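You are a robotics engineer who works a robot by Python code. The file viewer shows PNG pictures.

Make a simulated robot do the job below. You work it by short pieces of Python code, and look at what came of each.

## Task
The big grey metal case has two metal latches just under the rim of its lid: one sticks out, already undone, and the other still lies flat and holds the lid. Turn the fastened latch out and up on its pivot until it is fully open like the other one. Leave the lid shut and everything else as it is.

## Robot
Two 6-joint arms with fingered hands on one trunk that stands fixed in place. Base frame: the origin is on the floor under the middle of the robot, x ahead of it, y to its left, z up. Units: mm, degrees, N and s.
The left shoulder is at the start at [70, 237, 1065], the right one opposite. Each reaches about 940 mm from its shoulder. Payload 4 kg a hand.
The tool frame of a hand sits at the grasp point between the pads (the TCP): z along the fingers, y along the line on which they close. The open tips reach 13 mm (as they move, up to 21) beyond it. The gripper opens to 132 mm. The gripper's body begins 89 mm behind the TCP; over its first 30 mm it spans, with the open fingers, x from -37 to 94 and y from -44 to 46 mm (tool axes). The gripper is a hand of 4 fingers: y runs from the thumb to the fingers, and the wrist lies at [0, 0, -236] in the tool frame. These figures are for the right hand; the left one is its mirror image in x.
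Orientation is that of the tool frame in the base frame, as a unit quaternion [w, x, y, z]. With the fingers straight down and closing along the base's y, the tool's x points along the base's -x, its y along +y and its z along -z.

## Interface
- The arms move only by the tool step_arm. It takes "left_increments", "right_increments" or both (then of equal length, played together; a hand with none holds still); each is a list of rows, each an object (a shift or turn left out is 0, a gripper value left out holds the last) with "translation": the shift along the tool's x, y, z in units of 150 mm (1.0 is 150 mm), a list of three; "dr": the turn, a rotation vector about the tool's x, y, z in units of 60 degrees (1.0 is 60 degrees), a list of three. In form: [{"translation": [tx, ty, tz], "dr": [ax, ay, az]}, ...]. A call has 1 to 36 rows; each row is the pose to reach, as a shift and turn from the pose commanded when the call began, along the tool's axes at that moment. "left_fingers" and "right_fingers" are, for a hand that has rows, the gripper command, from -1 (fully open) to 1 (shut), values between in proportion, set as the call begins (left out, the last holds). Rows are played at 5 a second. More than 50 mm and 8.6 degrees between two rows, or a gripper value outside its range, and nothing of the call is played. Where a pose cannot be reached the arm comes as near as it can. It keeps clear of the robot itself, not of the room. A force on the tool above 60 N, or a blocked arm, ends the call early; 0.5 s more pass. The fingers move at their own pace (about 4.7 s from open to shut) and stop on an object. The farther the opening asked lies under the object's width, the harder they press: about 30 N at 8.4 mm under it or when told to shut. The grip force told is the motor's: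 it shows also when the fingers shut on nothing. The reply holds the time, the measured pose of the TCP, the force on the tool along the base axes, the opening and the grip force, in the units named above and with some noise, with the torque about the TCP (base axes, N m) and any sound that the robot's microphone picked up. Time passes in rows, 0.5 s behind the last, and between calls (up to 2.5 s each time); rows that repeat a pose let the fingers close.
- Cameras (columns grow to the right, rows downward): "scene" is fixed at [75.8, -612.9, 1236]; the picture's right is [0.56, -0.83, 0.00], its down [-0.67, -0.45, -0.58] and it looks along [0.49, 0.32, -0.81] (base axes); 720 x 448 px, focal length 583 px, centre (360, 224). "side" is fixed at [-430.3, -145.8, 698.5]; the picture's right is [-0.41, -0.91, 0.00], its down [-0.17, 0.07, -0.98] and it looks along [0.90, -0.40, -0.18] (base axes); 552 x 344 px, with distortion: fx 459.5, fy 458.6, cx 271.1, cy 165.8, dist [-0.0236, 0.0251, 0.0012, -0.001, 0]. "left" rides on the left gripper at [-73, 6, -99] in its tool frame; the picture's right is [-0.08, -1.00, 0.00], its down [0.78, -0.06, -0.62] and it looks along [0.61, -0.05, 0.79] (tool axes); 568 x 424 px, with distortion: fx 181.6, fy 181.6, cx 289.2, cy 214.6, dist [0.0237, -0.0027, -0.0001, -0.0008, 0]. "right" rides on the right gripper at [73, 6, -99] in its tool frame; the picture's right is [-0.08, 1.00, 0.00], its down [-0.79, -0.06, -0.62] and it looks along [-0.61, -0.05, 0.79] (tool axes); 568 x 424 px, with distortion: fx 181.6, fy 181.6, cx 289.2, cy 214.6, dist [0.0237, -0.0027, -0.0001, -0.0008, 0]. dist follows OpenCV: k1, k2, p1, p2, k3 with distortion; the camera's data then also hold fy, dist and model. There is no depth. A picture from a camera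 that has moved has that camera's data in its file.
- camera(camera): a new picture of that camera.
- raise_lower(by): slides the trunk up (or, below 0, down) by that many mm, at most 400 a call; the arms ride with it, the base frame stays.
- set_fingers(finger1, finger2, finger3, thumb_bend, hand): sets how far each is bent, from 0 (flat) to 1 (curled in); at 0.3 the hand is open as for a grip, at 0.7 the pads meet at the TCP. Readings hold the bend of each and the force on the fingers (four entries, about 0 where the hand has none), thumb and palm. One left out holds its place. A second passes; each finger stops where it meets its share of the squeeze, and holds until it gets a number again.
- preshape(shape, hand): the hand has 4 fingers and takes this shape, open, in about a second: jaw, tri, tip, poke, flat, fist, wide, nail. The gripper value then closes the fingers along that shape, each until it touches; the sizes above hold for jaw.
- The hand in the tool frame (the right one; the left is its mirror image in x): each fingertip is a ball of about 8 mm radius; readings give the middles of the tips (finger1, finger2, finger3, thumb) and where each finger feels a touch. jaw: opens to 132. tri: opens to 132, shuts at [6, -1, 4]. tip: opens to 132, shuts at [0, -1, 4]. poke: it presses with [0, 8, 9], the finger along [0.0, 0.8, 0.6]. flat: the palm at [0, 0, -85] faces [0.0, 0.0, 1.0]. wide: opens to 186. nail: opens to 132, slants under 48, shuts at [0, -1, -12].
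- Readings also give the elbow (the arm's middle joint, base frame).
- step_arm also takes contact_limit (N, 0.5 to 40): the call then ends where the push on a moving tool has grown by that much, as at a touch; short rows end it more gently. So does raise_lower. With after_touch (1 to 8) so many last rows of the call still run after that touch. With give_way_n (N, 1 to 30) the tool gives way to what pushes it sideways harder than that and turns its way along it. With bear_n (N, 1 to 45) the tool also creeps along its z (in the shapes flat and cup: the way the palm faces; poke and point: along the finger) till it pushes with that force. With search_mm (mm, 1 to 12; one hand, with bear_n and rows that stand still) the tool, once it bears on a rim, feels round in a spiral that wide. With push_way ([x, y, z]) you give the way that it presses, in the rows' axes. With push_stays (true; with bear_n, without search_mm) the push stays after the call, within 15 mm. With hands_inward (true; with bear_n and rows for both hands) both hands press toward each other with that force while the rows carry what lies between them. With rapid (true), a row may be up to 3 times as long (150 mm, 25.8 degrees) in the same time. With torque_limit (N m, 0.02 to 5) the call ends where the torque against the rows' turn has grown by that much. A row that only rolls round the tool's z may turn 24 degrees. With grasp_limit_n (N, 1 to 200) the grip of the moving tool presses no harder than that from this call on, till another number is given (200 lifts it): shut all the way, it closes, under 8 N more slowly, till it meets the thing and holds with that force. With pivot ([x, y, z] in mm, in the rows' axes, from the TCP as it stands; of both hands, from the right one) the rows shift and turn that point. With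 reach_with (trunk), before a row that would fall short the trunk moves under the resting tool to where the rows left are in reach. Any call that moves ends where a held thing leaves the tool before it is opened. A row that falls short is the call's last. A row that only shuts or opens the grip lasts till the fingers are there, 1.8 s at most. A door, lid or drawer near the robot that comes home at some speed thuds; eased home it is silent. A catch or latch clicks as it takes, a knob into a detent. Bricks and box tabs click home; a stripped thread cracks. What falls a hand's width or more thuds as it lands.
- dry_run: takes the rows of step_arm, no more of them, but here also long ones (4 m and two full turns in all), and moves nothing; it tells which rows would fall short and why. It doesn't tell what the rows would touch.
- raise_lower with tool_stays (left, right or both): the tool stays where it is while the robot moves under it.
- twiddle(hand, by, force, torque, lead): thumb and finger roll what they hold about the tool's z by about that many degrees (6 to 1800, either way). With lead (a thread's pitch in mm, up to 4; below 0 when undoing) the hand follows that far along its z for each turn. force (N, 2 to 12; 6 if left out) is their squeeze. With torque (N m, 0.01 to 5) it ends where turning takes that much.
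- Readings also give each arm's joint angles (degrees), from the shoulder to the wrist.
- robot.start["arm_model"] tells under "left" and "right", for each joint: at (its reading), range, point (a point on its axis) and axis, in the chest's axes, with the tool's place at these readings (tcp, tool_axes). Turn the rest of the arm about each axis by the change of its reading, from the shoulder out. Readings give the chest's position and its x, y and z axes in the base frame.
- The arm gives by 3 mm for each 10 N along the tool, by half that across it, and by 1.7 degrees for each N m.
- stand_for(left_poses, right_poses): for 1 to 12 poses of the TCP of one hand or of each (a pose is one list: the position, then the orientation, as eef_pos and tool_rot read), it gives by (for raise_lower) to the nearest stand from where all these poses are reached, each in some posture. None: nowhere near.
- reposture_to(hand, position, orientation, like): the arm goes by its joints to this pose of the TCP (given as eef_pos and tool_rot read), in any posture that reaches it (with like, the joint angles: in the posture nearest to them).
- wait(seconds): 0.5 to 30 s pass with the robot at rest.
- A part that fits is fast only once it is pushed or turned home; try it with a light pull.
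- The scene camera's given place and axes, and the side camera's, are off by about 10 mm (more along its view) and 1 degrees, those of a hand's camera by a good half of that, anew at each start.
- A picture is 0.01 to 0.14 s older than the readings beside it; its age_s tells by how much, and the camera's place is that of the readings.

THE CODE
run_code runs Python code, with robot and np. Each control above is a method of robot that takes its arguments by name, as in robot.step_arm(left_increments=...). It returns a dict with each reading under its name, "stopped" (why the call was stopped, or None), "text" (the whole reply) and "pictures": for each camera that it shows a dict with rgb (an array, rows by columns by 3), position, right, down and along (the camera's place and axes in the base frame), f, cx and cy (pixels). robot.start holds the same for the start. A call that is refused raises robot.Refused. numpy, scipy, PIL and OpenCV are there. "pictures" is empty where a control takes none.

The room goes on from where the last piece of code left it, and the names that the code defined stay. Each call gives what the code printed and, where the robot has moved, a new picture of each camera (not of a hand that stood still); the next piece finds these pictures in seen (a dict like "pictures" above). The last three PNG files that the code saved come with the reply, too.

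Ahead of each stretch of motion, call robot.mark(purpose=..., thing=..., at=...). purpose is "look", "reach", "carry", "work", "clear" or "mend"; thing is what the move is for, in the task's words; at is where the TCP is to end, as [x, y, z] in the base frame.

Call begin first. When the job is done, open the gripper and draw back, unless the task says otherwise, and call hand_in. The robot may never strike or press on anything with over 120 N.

Request:
begin()

```text
The code runs in /workdir/runs/start0.
clock: 0.0
left_eef_pos: [458.5, 236.5, 580.4]
left_tool_rot: [0.001, 0.001, 1.0, 0.0]
left_contact_force: [-0.7, -0.1, -0.9]
left_wrist_torque: [-0.02, -0.02, 0.0]
left_width: 131.6
left_grasp_force: 0.0
left_shape: jaw
left_bend: [0.3, 0.3, 0.3, 0.3]
left_finger forces: [0.1, 0.0, 0.0, 0.0, 0.1, 0.0]
left_fingertips: [[-23.6, 73.2, 4.6], [-0.4, 74.6, 6.0], [22.9, 73.2, 4.3], [-0.3, -77.0, 4.0]]
left_joint angles: [5.0, 0.0, 0.0, 108.2, 0.0, -113.2, 90.0]
left_elbow: [135.2, 239.2, 712.7]
right_eef_pos: [373.5, -430.0, 579.7]
right_tool_rot: [0.0, 0.001, 1.0, 0.0]
right_contact_force: [-0.1, -0.1, -0.2]
right_wrist_torque: [0.04, 0.0, 0.01]
right_width: 132.0
right_grasp_force: 0.1
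right_shape: jaw
right_bend: [0.3, 0.3, 0.3, 0.3]
right_finger forces: [0.0, 0.0, 0.1, 0.0, 0.0, 0.0]
right_fingertips: [[23.1, 73.8, 5.1], [0.0, 74.7, 5.5], [-22.7, 74.8, 5.3], [-0.1, -74.8, 4.1]]
right_joint angles: [-14.9, 50.1, 0.0, 113.3, 47.8, -90.6, -72.4]
right_elbow: [41.2, -511.9, 836.3]
trunk travel left (down, up): [-547.0, 393.0]
chest position: [-0.9, 0.2, 1065.3]
chest axes: [[1.0, 0.0, -0.0002], [0.0, 1.0, 0.0001], [0.0002, -0.0001, 1.0]]
at 0 s; pictures: scene, right, left, side
```

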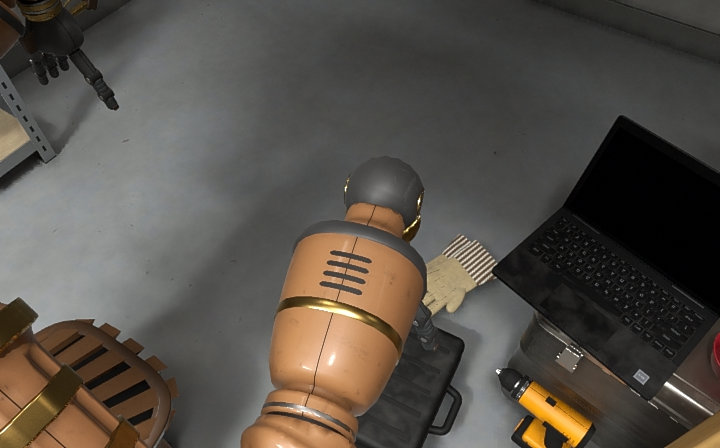

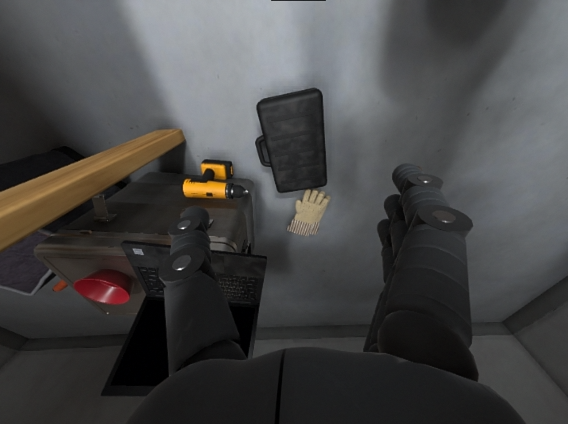

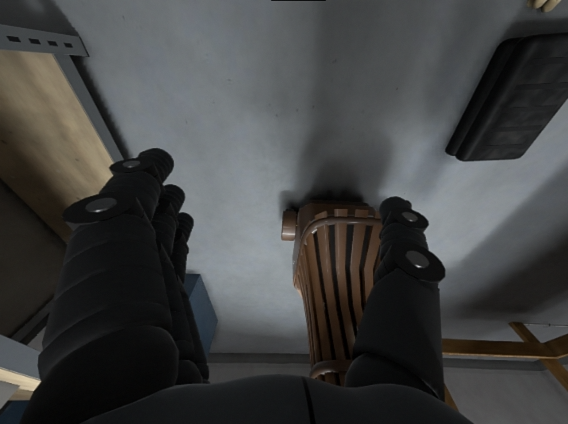

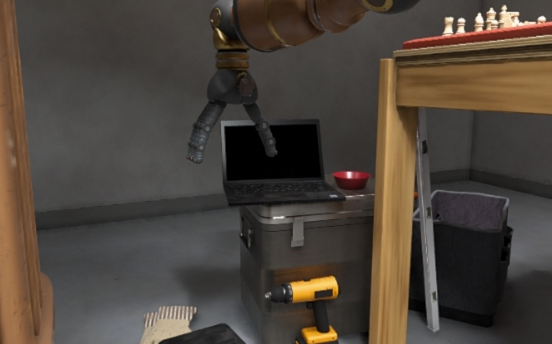

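```python
from PIL import Image
import cv2
P=robot.start['pictures']
for k,v in P.items():
    print(k,{a:(b if a!='rgb' else b.shape) for a,b in v.items()})
def crop(p,box,s,name):
    im=Image.fromarray(p['rgb']).crop(box)
    im=im.resize((im.width*s,im.height*s),Image.BICUBIC); im.save(name)
crop(P['scene'],(470,250,720,448),5,'a.png')
crop(P['side'],(210,150,410,344),5,'b.png')
crop(P['right'],(20,130,280,330),5,'c.png')
print(robot.start['arm_model'])
print([k for k in robot.start])
```

```text
scene {'position': array([  75.8, -612.9, 1236. ]), 'right': array([ 0.5554, -0.8316,  0.    ]), 'down': array([-0.6749, -0.4508, -0.5842]), 'along': array([ 0.4858,  0.3245, -0.8116]), 'f': 582.7, 'cx': 360.0, 'cy': 224.0, 'age_s': 0.054, 'rgb': (448, 720, 3)}
right {'position': array([ 300.1, -424. ,  678.6]), 'right': array([7.710e-02, 9.971e-01, 3.000e-04]), 'down': array([ 0.7857, -0.061 ,  0.6156]), 'along': array([ 0.6138, -0.0472, -0.7881]), 'f': 181.6, 'cx': 289.2, 'cy': 214.6, 'fy': 181.6, 'dist': array([ 0.0237, -0.0027, -0.0001, -0.0008,  0.    ]), 'model': 'radial', 'age_s': 0.053, 'rgb': (424, 568, 3)}
left {'position': array([531.3, 242.5, 678. ]), 'right': array([ 7.810e-02, -9.969e-01,  1.000e-04]), 'down': array([-0.7852, -0.0615,  0.6163]), 'along': array([-0.6143, -0.0482, -0.7876]), 'f': 181.6, 'cx': 289.2, 'cy': 214.6, 'fy': 181.6, 'dist': array([ 0.0237, -0.0027, -0.0001, -0.0008,  0.    ]), 'model': 'radial', 'age_s': 0.043, 'rgb': (424, 568, 3)}
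side {'position': array([-430.3, -145.8,  698.5]), 'right': array([-0.4065, -0.9137,  0.    ]), 'down': array([-0.1678,  0.0746, -0.983 ]), 'along': array([ 0.8981, -0.3996, -0.1836]), 'f': 459.5, 'cx': 271.1, 'cy': 165.8, 'fy': 458.6, 'dist': array([-0.0236,  0.0251,  0.0012, -0.001 ,  0.    ]), 'model': 'radial', 'age_s': 0.045, 'rgb': (344, 552, 3)}
{'left': {'at': [4.97, 0.0, 0.0, 108.24, 0.0, -113.21, 90.0], 'range': [[-66.0, 170.0], [-23.0, 147.0], [0.0, 0.0], [2.0, 144.0], [-164.0, 164.0], [-115.0, 115.0], [-172.0, 172.0]], 'point': [[69.7, 163.8, 0.3], [69.7, 236.8, 0.2], [79.1, 236.8, -106.9], [132.1, 236.8, -354.1], [244.8, 236.8, -339.7], [458.3, 236.8, -248.1], [458.3, 236.8, -303.1]], 'axis': [[0.0, -1.0, 0.0001], [0.9962, 0.0, 0.0869], [0.0, 0.0, 0.0], [0.0, -1.0, 0.0], [-0.919, 0.0, -0.3943], [0.0, -1.0, 0.0], [-0.0002, 0.0, 1.0]], 'slides': [False, False, False, False, False, False, False], 'tcp': [458.4, 236.8, -484.4], 'tool_axes': [[-1.0, 0.0, -0.0002], [0.0, 1.0, 0.0], [0.0002, 0.0, -1.0]]}, 'right': {'at': [-14.87, 50.08, 0.0, 113.28, 47.85, -90.57, -72.4], 'range': [[-66.0, 170.0], [-23.0, 147.0], [0.0, 0.0], [2.0, 144.0], [-164.0, 164.0], [-115.0, 115.0], [-172.0, 172.0]], 'point': [[69.7, -163.7, 0.3], [69.7, -236.7, 0.3], [52.1, -319.1, -66.4], [41.0, -511.5, -230.0], [152.4, -500.4, -250.0], [373.7, -430.0, -247.7], [373.7, -430.0, -302.7]], 'axis': [[0.0, -1.0, 0.0001], [-0.9666, 0.0, 0.2564], [0.0, 0.0, 0.0], [0.1966, -0.6417, 0.7413], [0.9529, 0.3032, 0.0096], [0.3032, -0.9529, 0.0], [-0.0002, -0.0001, -1.0]], 'slides': [False, False, False, False, False, False, False], 'tcp': [373.7, -430.0, -484.1], 'tool_axes': [[-1.0, -0.0008, 0.0002], [-0.0008, 1.0, -0.0001], [-0.0002, -0.0001, -1.0]]}}
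['stopped', 'text', 'clock', 'left_eef_pos', 'left_tool_rot', 'left_contact_force', 'left_wrist_torque', 'left_width', 'left_grasp_force', 'left_shape', 'left_bend', 'left_finger forces', 'left_fingertips', 'left_joint angles', 'left_elbow', 'right_eef_pos', 'right_tool_rot', 'right_contact_force', 'right_wrist_torque', 'right_width', 'right_grasp_force', 'right_shape', 'right_bend', 'right_finger forces', 'right_fingertips', 'right_joint angles', 'right_elbow', 'trunk travel left (down, up)', 'chest position', 'chest axes', 'pictures', 'arm_model']
at 0 s; pictures: a.png, b.png, c.png
```

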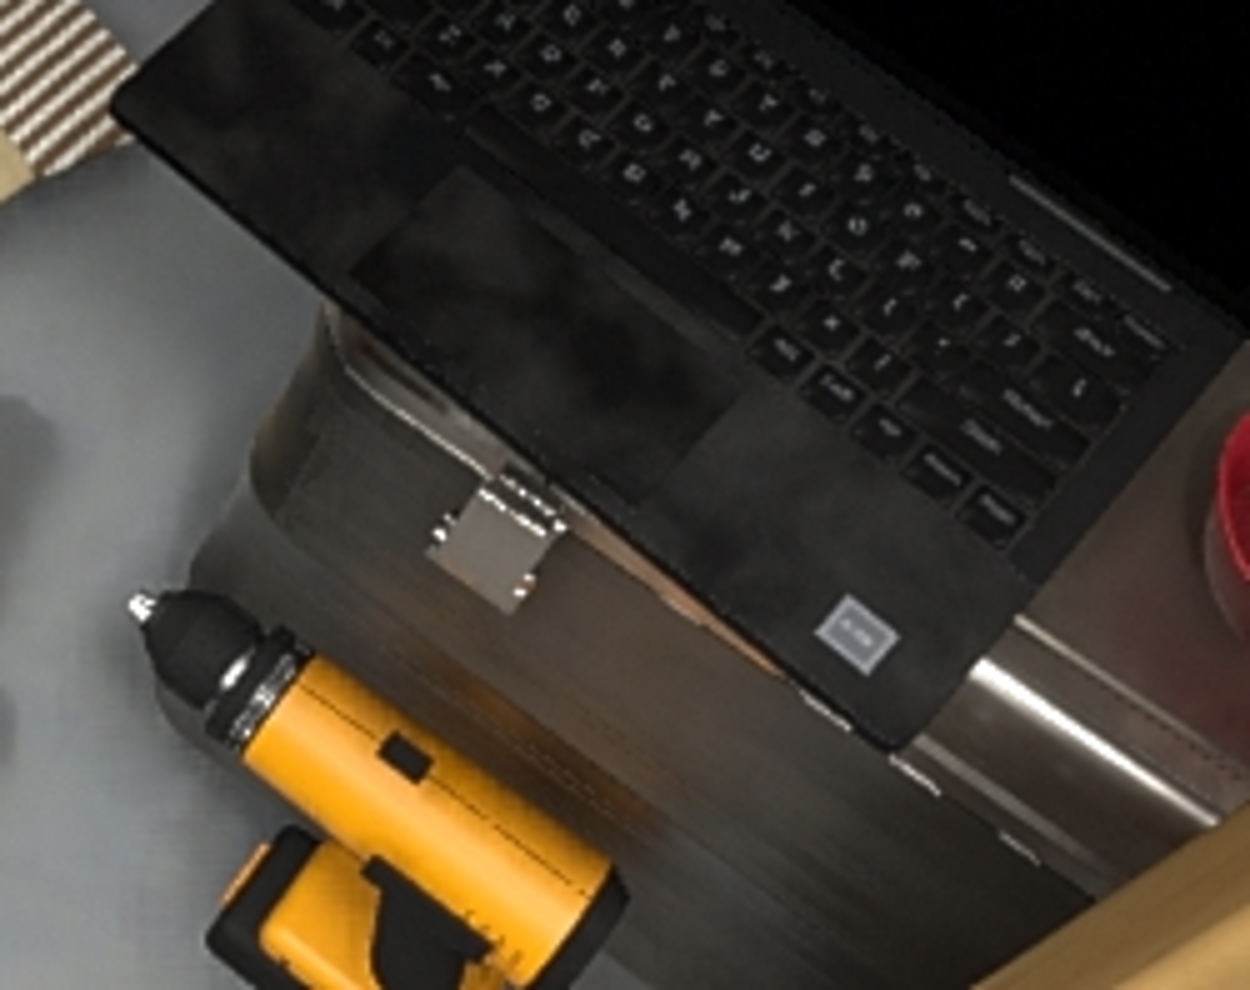

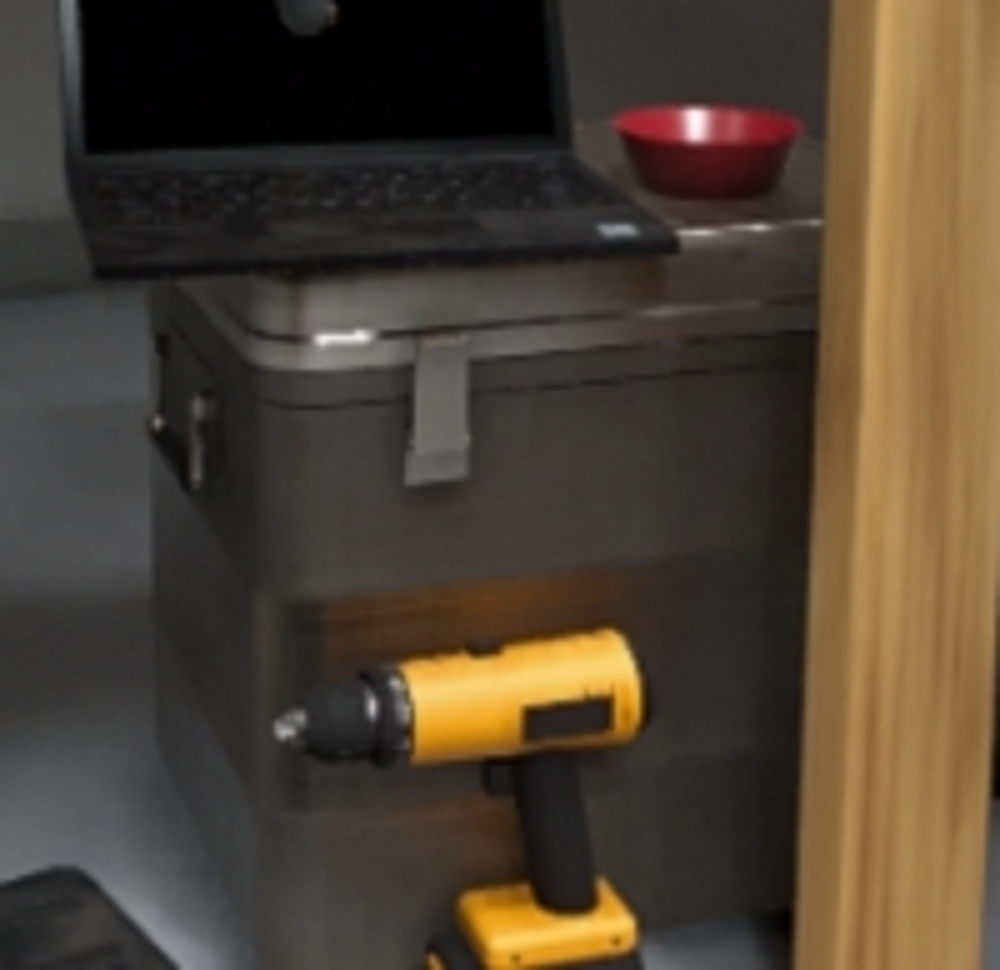

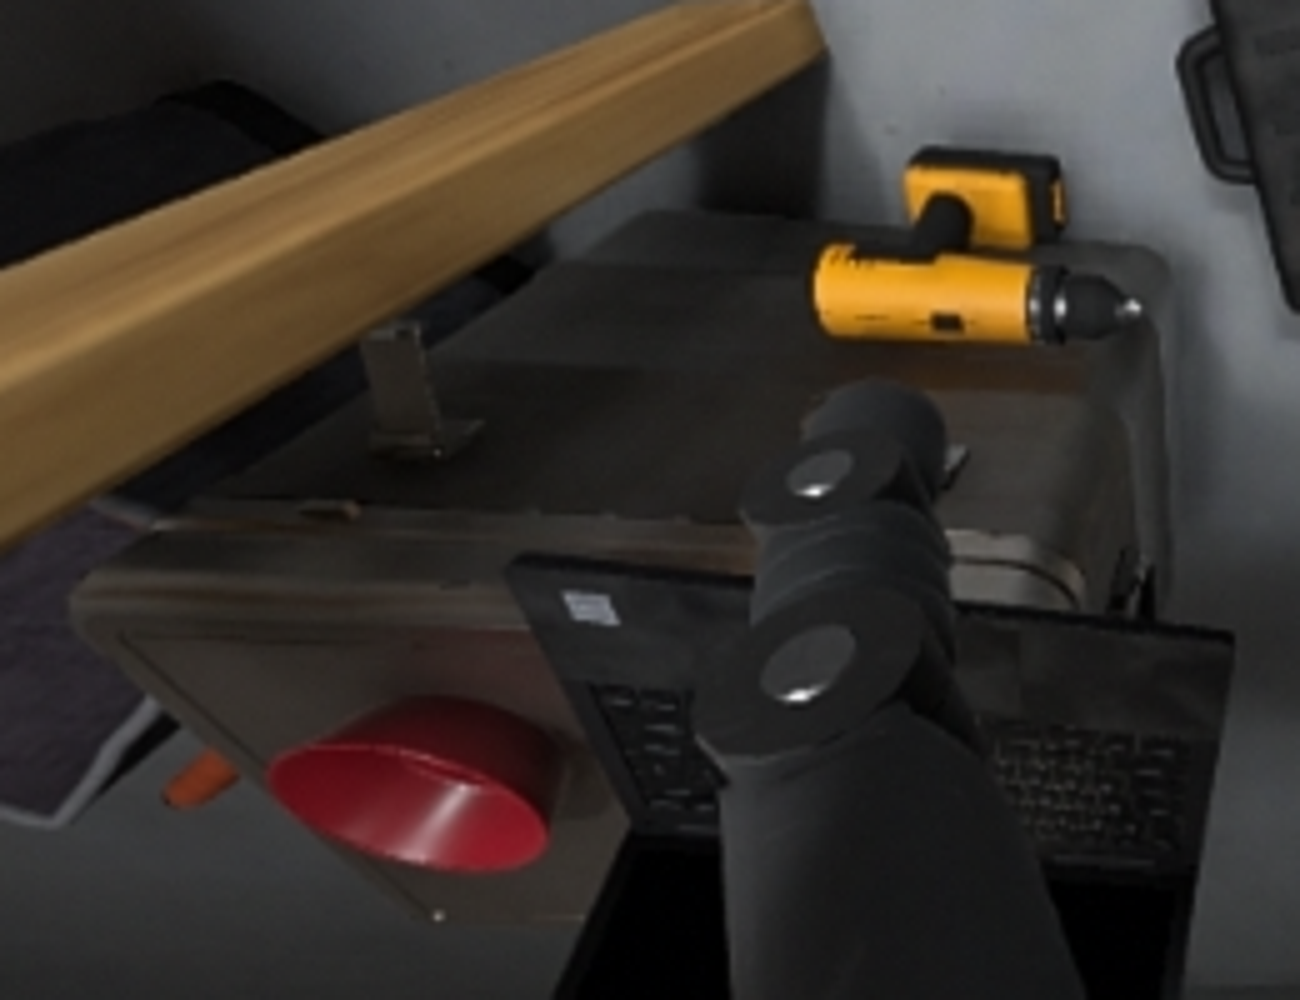

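```python
from scipy.spatial.transform import Rotation as Rot
def snap(cam,n=8):
    acc=None
    for i in range(n):
        r=robot.camera(camera=cam); p=dict(r['pictures'][cam])
        acc=p['rgb'].astype(float) if acc is None else acc+p['rgb']
    p['rgbf']=acc/n; p['rgb']=np.clip(acc/n+.5,0,255).astype(np.uint8)
    return p
def Kd(p):
    K=np.array([[p['f'],0,p['cx']],[0,p.get('fy',p['f']),p['cy']],[0,0,1.]])
    return K,np.array(p.get('dist',np.zeros(5)),float)
def Rc(p): return np.array([p['right'],p['down'],p['along']])
def ray(p,uv):
    K,d=Kd(p)
    n=cv2.undistortPoints(np.array([[uv]],float),K,d)[0,0]
    v=Rc(p).T@np.array([n[0],n[1],1]); return np.array(p['position'],float),v/np.linalg.norm(v)
def proj(p,X):
    K,d=Kd(p); X=np.atleast_2d(np.array(X,float))
    c=(X-p['position'])@Rc(p).T
    return cv2.projectPoints(c,np.zeros(3),np.zeros(3),K,d)[0][:,0]
def tri(obs):
    A=np.zeros((3,3));b=np.zeros(3);rs=[]
    for p,uv in obs:
        o,v=ray(p,uv);M=np.eye(3)-np.outer(v,v);A+=M;b+=M@o;rs.append((o,M))
    X=np.linalg.solve(A,b)
    return X.round(1),[round(float(np.linalg.norm(M@(X-o))),1) for o,M in rs]
def onplane(p,uv,ax,val):
    o,v=ray(p,uv); return (o+v*(val-o[ax])/v[ax]).round(1)
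from PIL import ImageDraw
def crop(p,box,s,name,gamma=0.7,pts=None,step=10):
    a=p.get('rgbf',p['rgb']).astype(float)[box[1]:box[3],box[0]:box[2]]
    a=(a/255)**gamma*255
    a=cv2.resize(a,None,fx=s,fy=s,interpolation=cv2.INTER_CUBIC)
    im=Image.fromarray(np.clip(a,0,255).astype(np.uint8)); d=ImageDraw.Draw(im)
    for u in range((box[0]//step+1)*step,box[2],step):
        x=(u-box[0]+.5)*s; d.line([x,0,x,8],fill='cyan'); d.text((x-8,10),str(u),fill='cyan')
    for v in range((box[1]//step+1)*step,box[3],step):
        y=(v-box[1]+.5)*s; d.line([0,y,8,y],fill='cyan'); d.text((10,y-5),str(v),fill='cyan')
    if pts is not None:
        for u,v in pts:
            x=(u-box[0]+.5)*s;y=(v-box[1]+.5)*s; d.ellipse([x-3,y-3,x+3,y+3],outline='red')
    im.save(name)
S0={c:snap(c) for c in ['scene','side','right']}
crop(S0['scene'],(540,325,600,385),16,'a.png')
crop(S0['side'],(270,200,330,260),16,'b.png')
crop(S0['right'],(70,180,130,245),16,'c.png',0.55)
```

```text
at 0 s; pictures: a.png, b.png, c.png
```

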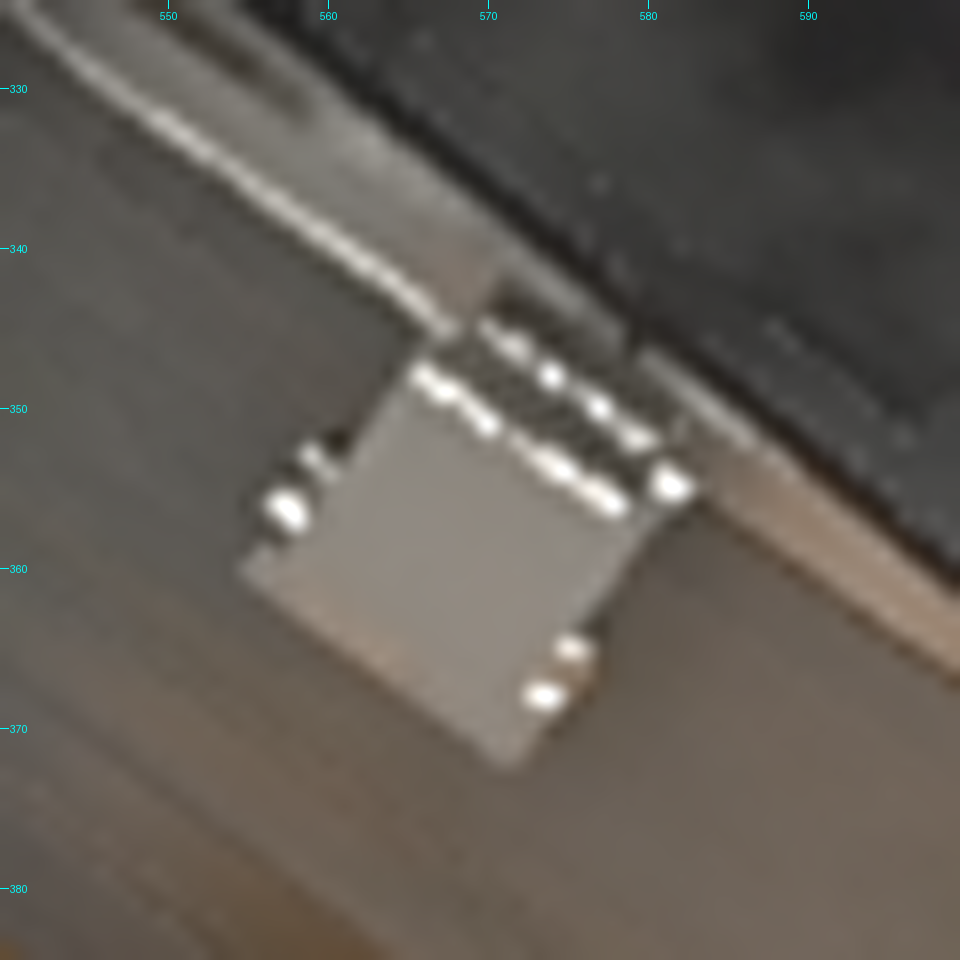

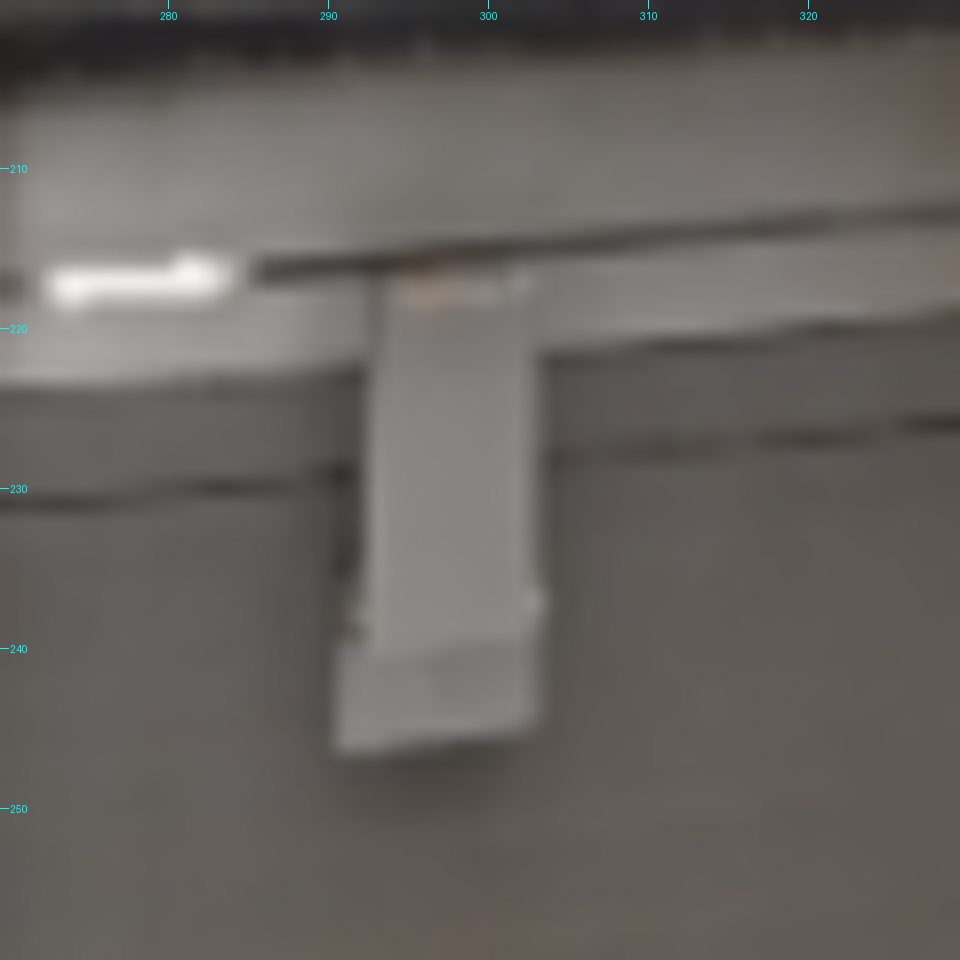

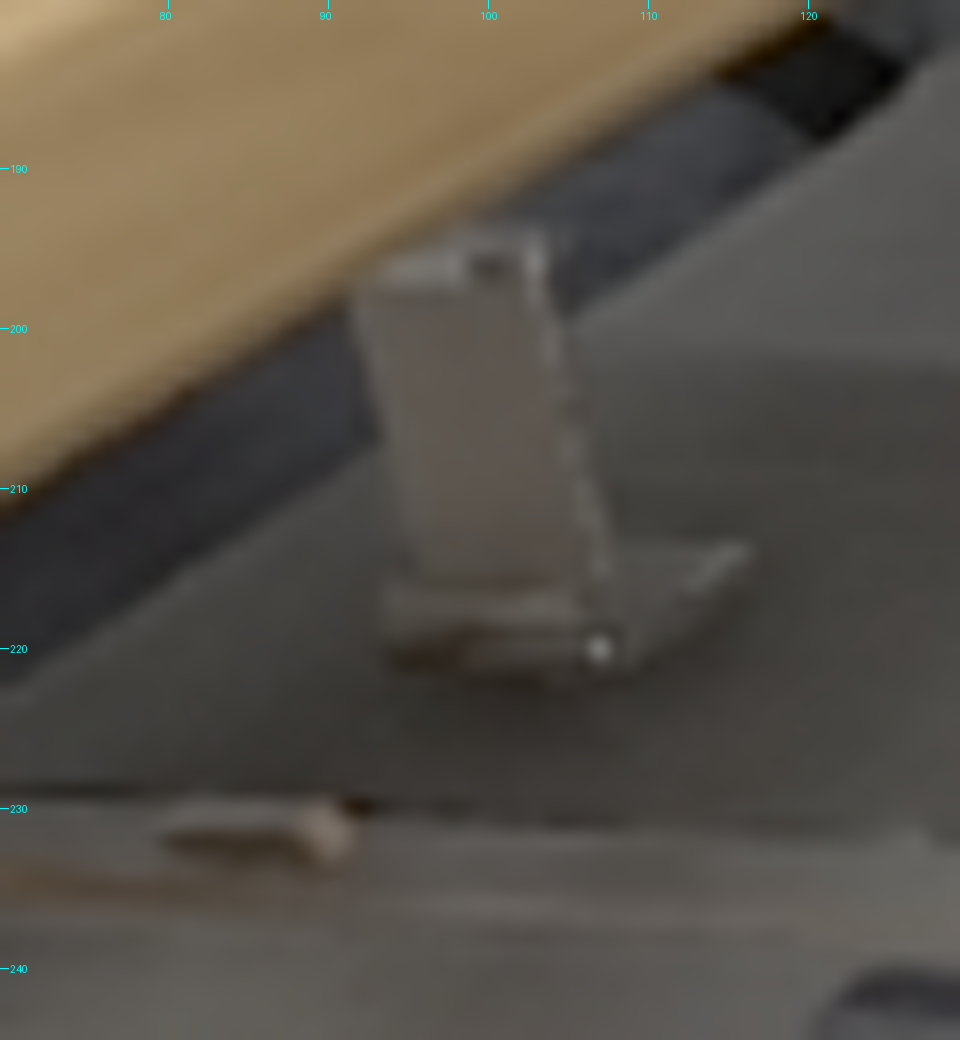

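```python
sc,sd,rh=S0['scene'],S0['side'],S0['right']
print('plate bottom L',tri([(sc,(554.5,360.3)),(sd,(290.5,246.5))]))
print('plate bottom R',tri([(sc,(571.3,372.5)),(sd,(303,245))]))
print('pivot L',tri([(sc,(557.5,356)),(sd,(291.8,238))]))
print('pivot R',tri([(sc,(575,367)),(sd,(303,237))]))
print('top L',tri([(sc,(565.5,347.5)),(sd,(293.5,218))]))
print('top R',tri([(sc,(580,357)),(sd,(303,217))]))
print('laptop FL',tri([(sc,(492,271)),(sd,(228.5,205)),(rh,(266.5,256.5))]))
print('laptop FR',tri([(sc,(648,399.5)),(sd,(345.5,199)),(rh,(121.5,242))]))
print('sticker',tri([(sc,(641,376.5)),(sd,(333.3,196)),(rh,(137.7,251.2))]))
print('drill tip',tri([(sc,(496,370)),(sd,(265,295.5)),(rh,(248,191))]))
crop(S0['right'],(150,160,290,280),8,'c.png',0.55)
crop(S0['side'],(200,30,552,344),3,'b.png',0.7,step=20)
crop(S0['scene'],(360,100,720,448),3,'a.png',0.6,step=20)
```

```text
plate bottom L (array([ 606.2, -668.8,  262.1]), [5.1, 5.1])
plate bottom R (array([ 600.3, -702.4,  263.5]), [4.4, 4.4])
pivot L (array([ 602.2, -669.3,  287.3]), [4.1, 4.1])
pivot R (array([ 600.9, -702.1,  285.9]), [4.1, 4.1])
top L (array([ 592.3, -670. ,  344.7]), [5.2, 5.2])
top R (array([ 589.4, -696. ,  345.1]), [4.9, 4.9])
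laptop FL (array([ 635.6, -507.3,  390.1]), [11.4, 4.6, 9.8])
laptop FR (array([ 556.6, -801.6,  395.8]), [6.1, 5.0, 8.6])
sticker (array([ 583.5, -780.7,  399.7]), [6.5, 4.9, 8.6])
drill tip (array([ 595.5, -588.2,  143.7]), [10.8, 3.1, 8.4])
at 0 s; pictures: c.png, b.png, a.png
```

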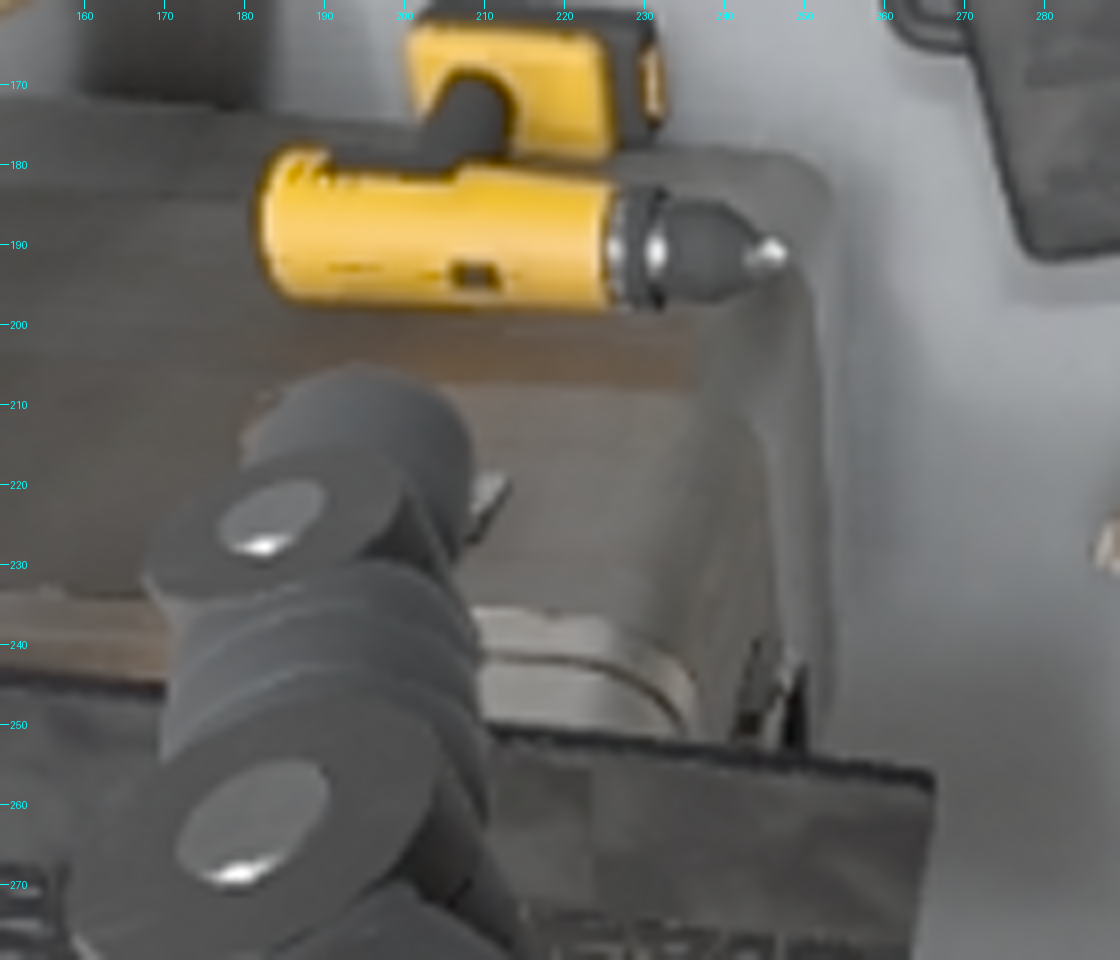

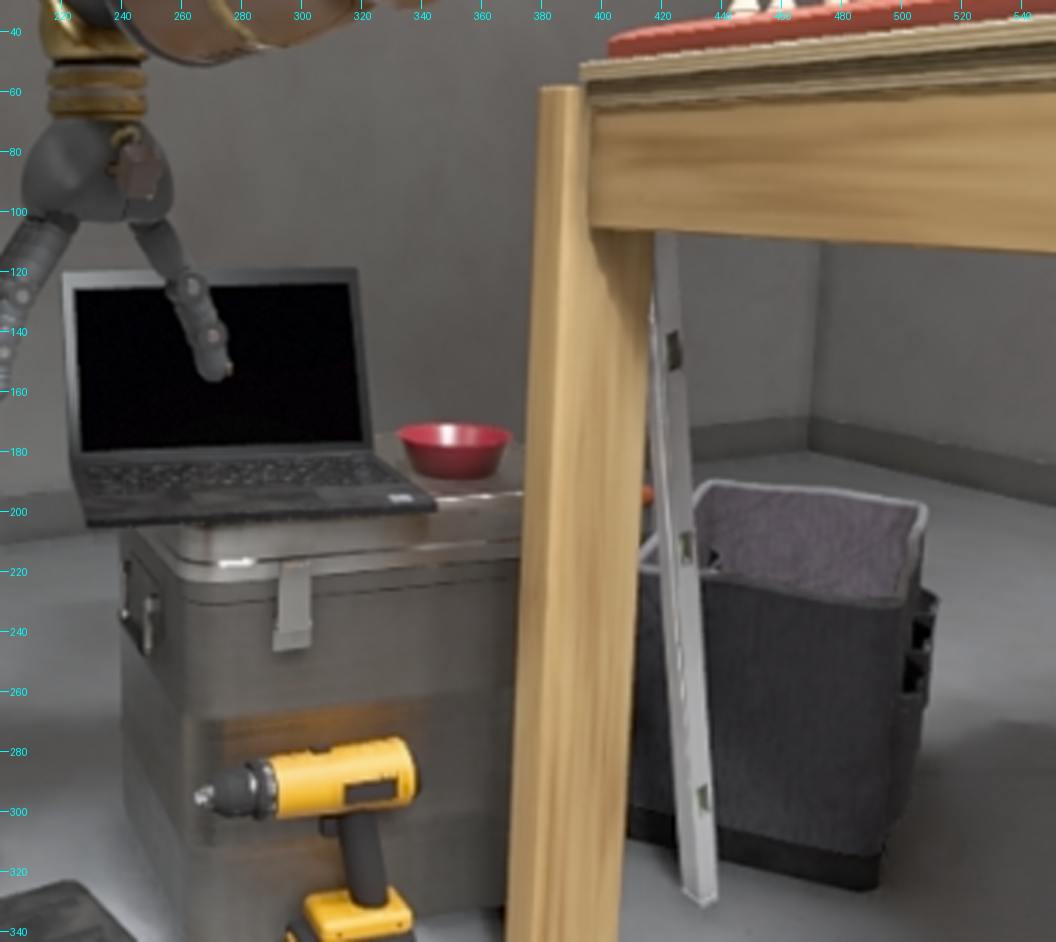

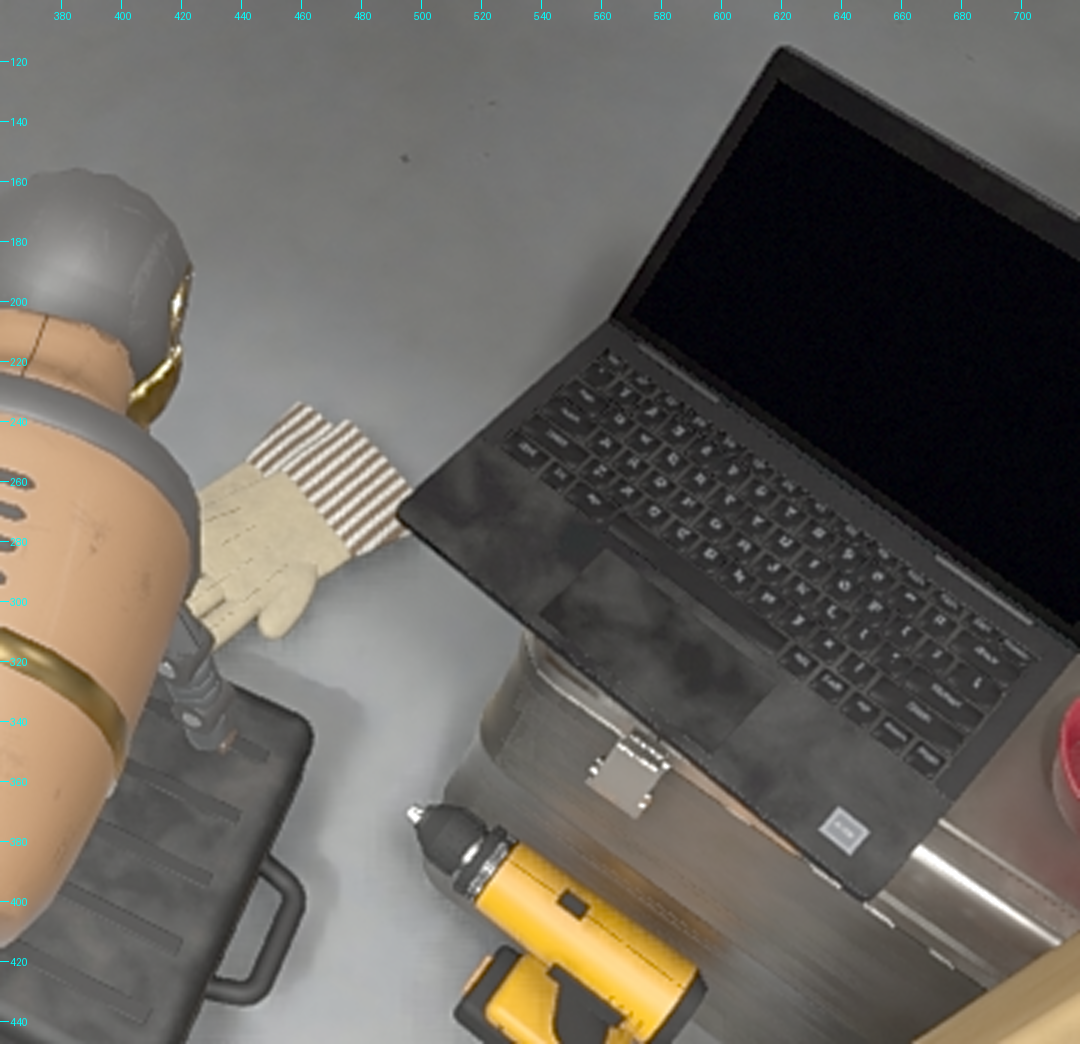

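```python
crop(S0['right'],(90,220,290,410),6,'c.png',0.5)
crop(S0['side'],(130,100,380,344),5,'b.png',0.6)
crop(S0['right'],(140,80,340,250),6,'a.png',0.6)
```

```text
at 0 s; pictures: c.png, b.png, a.png
```

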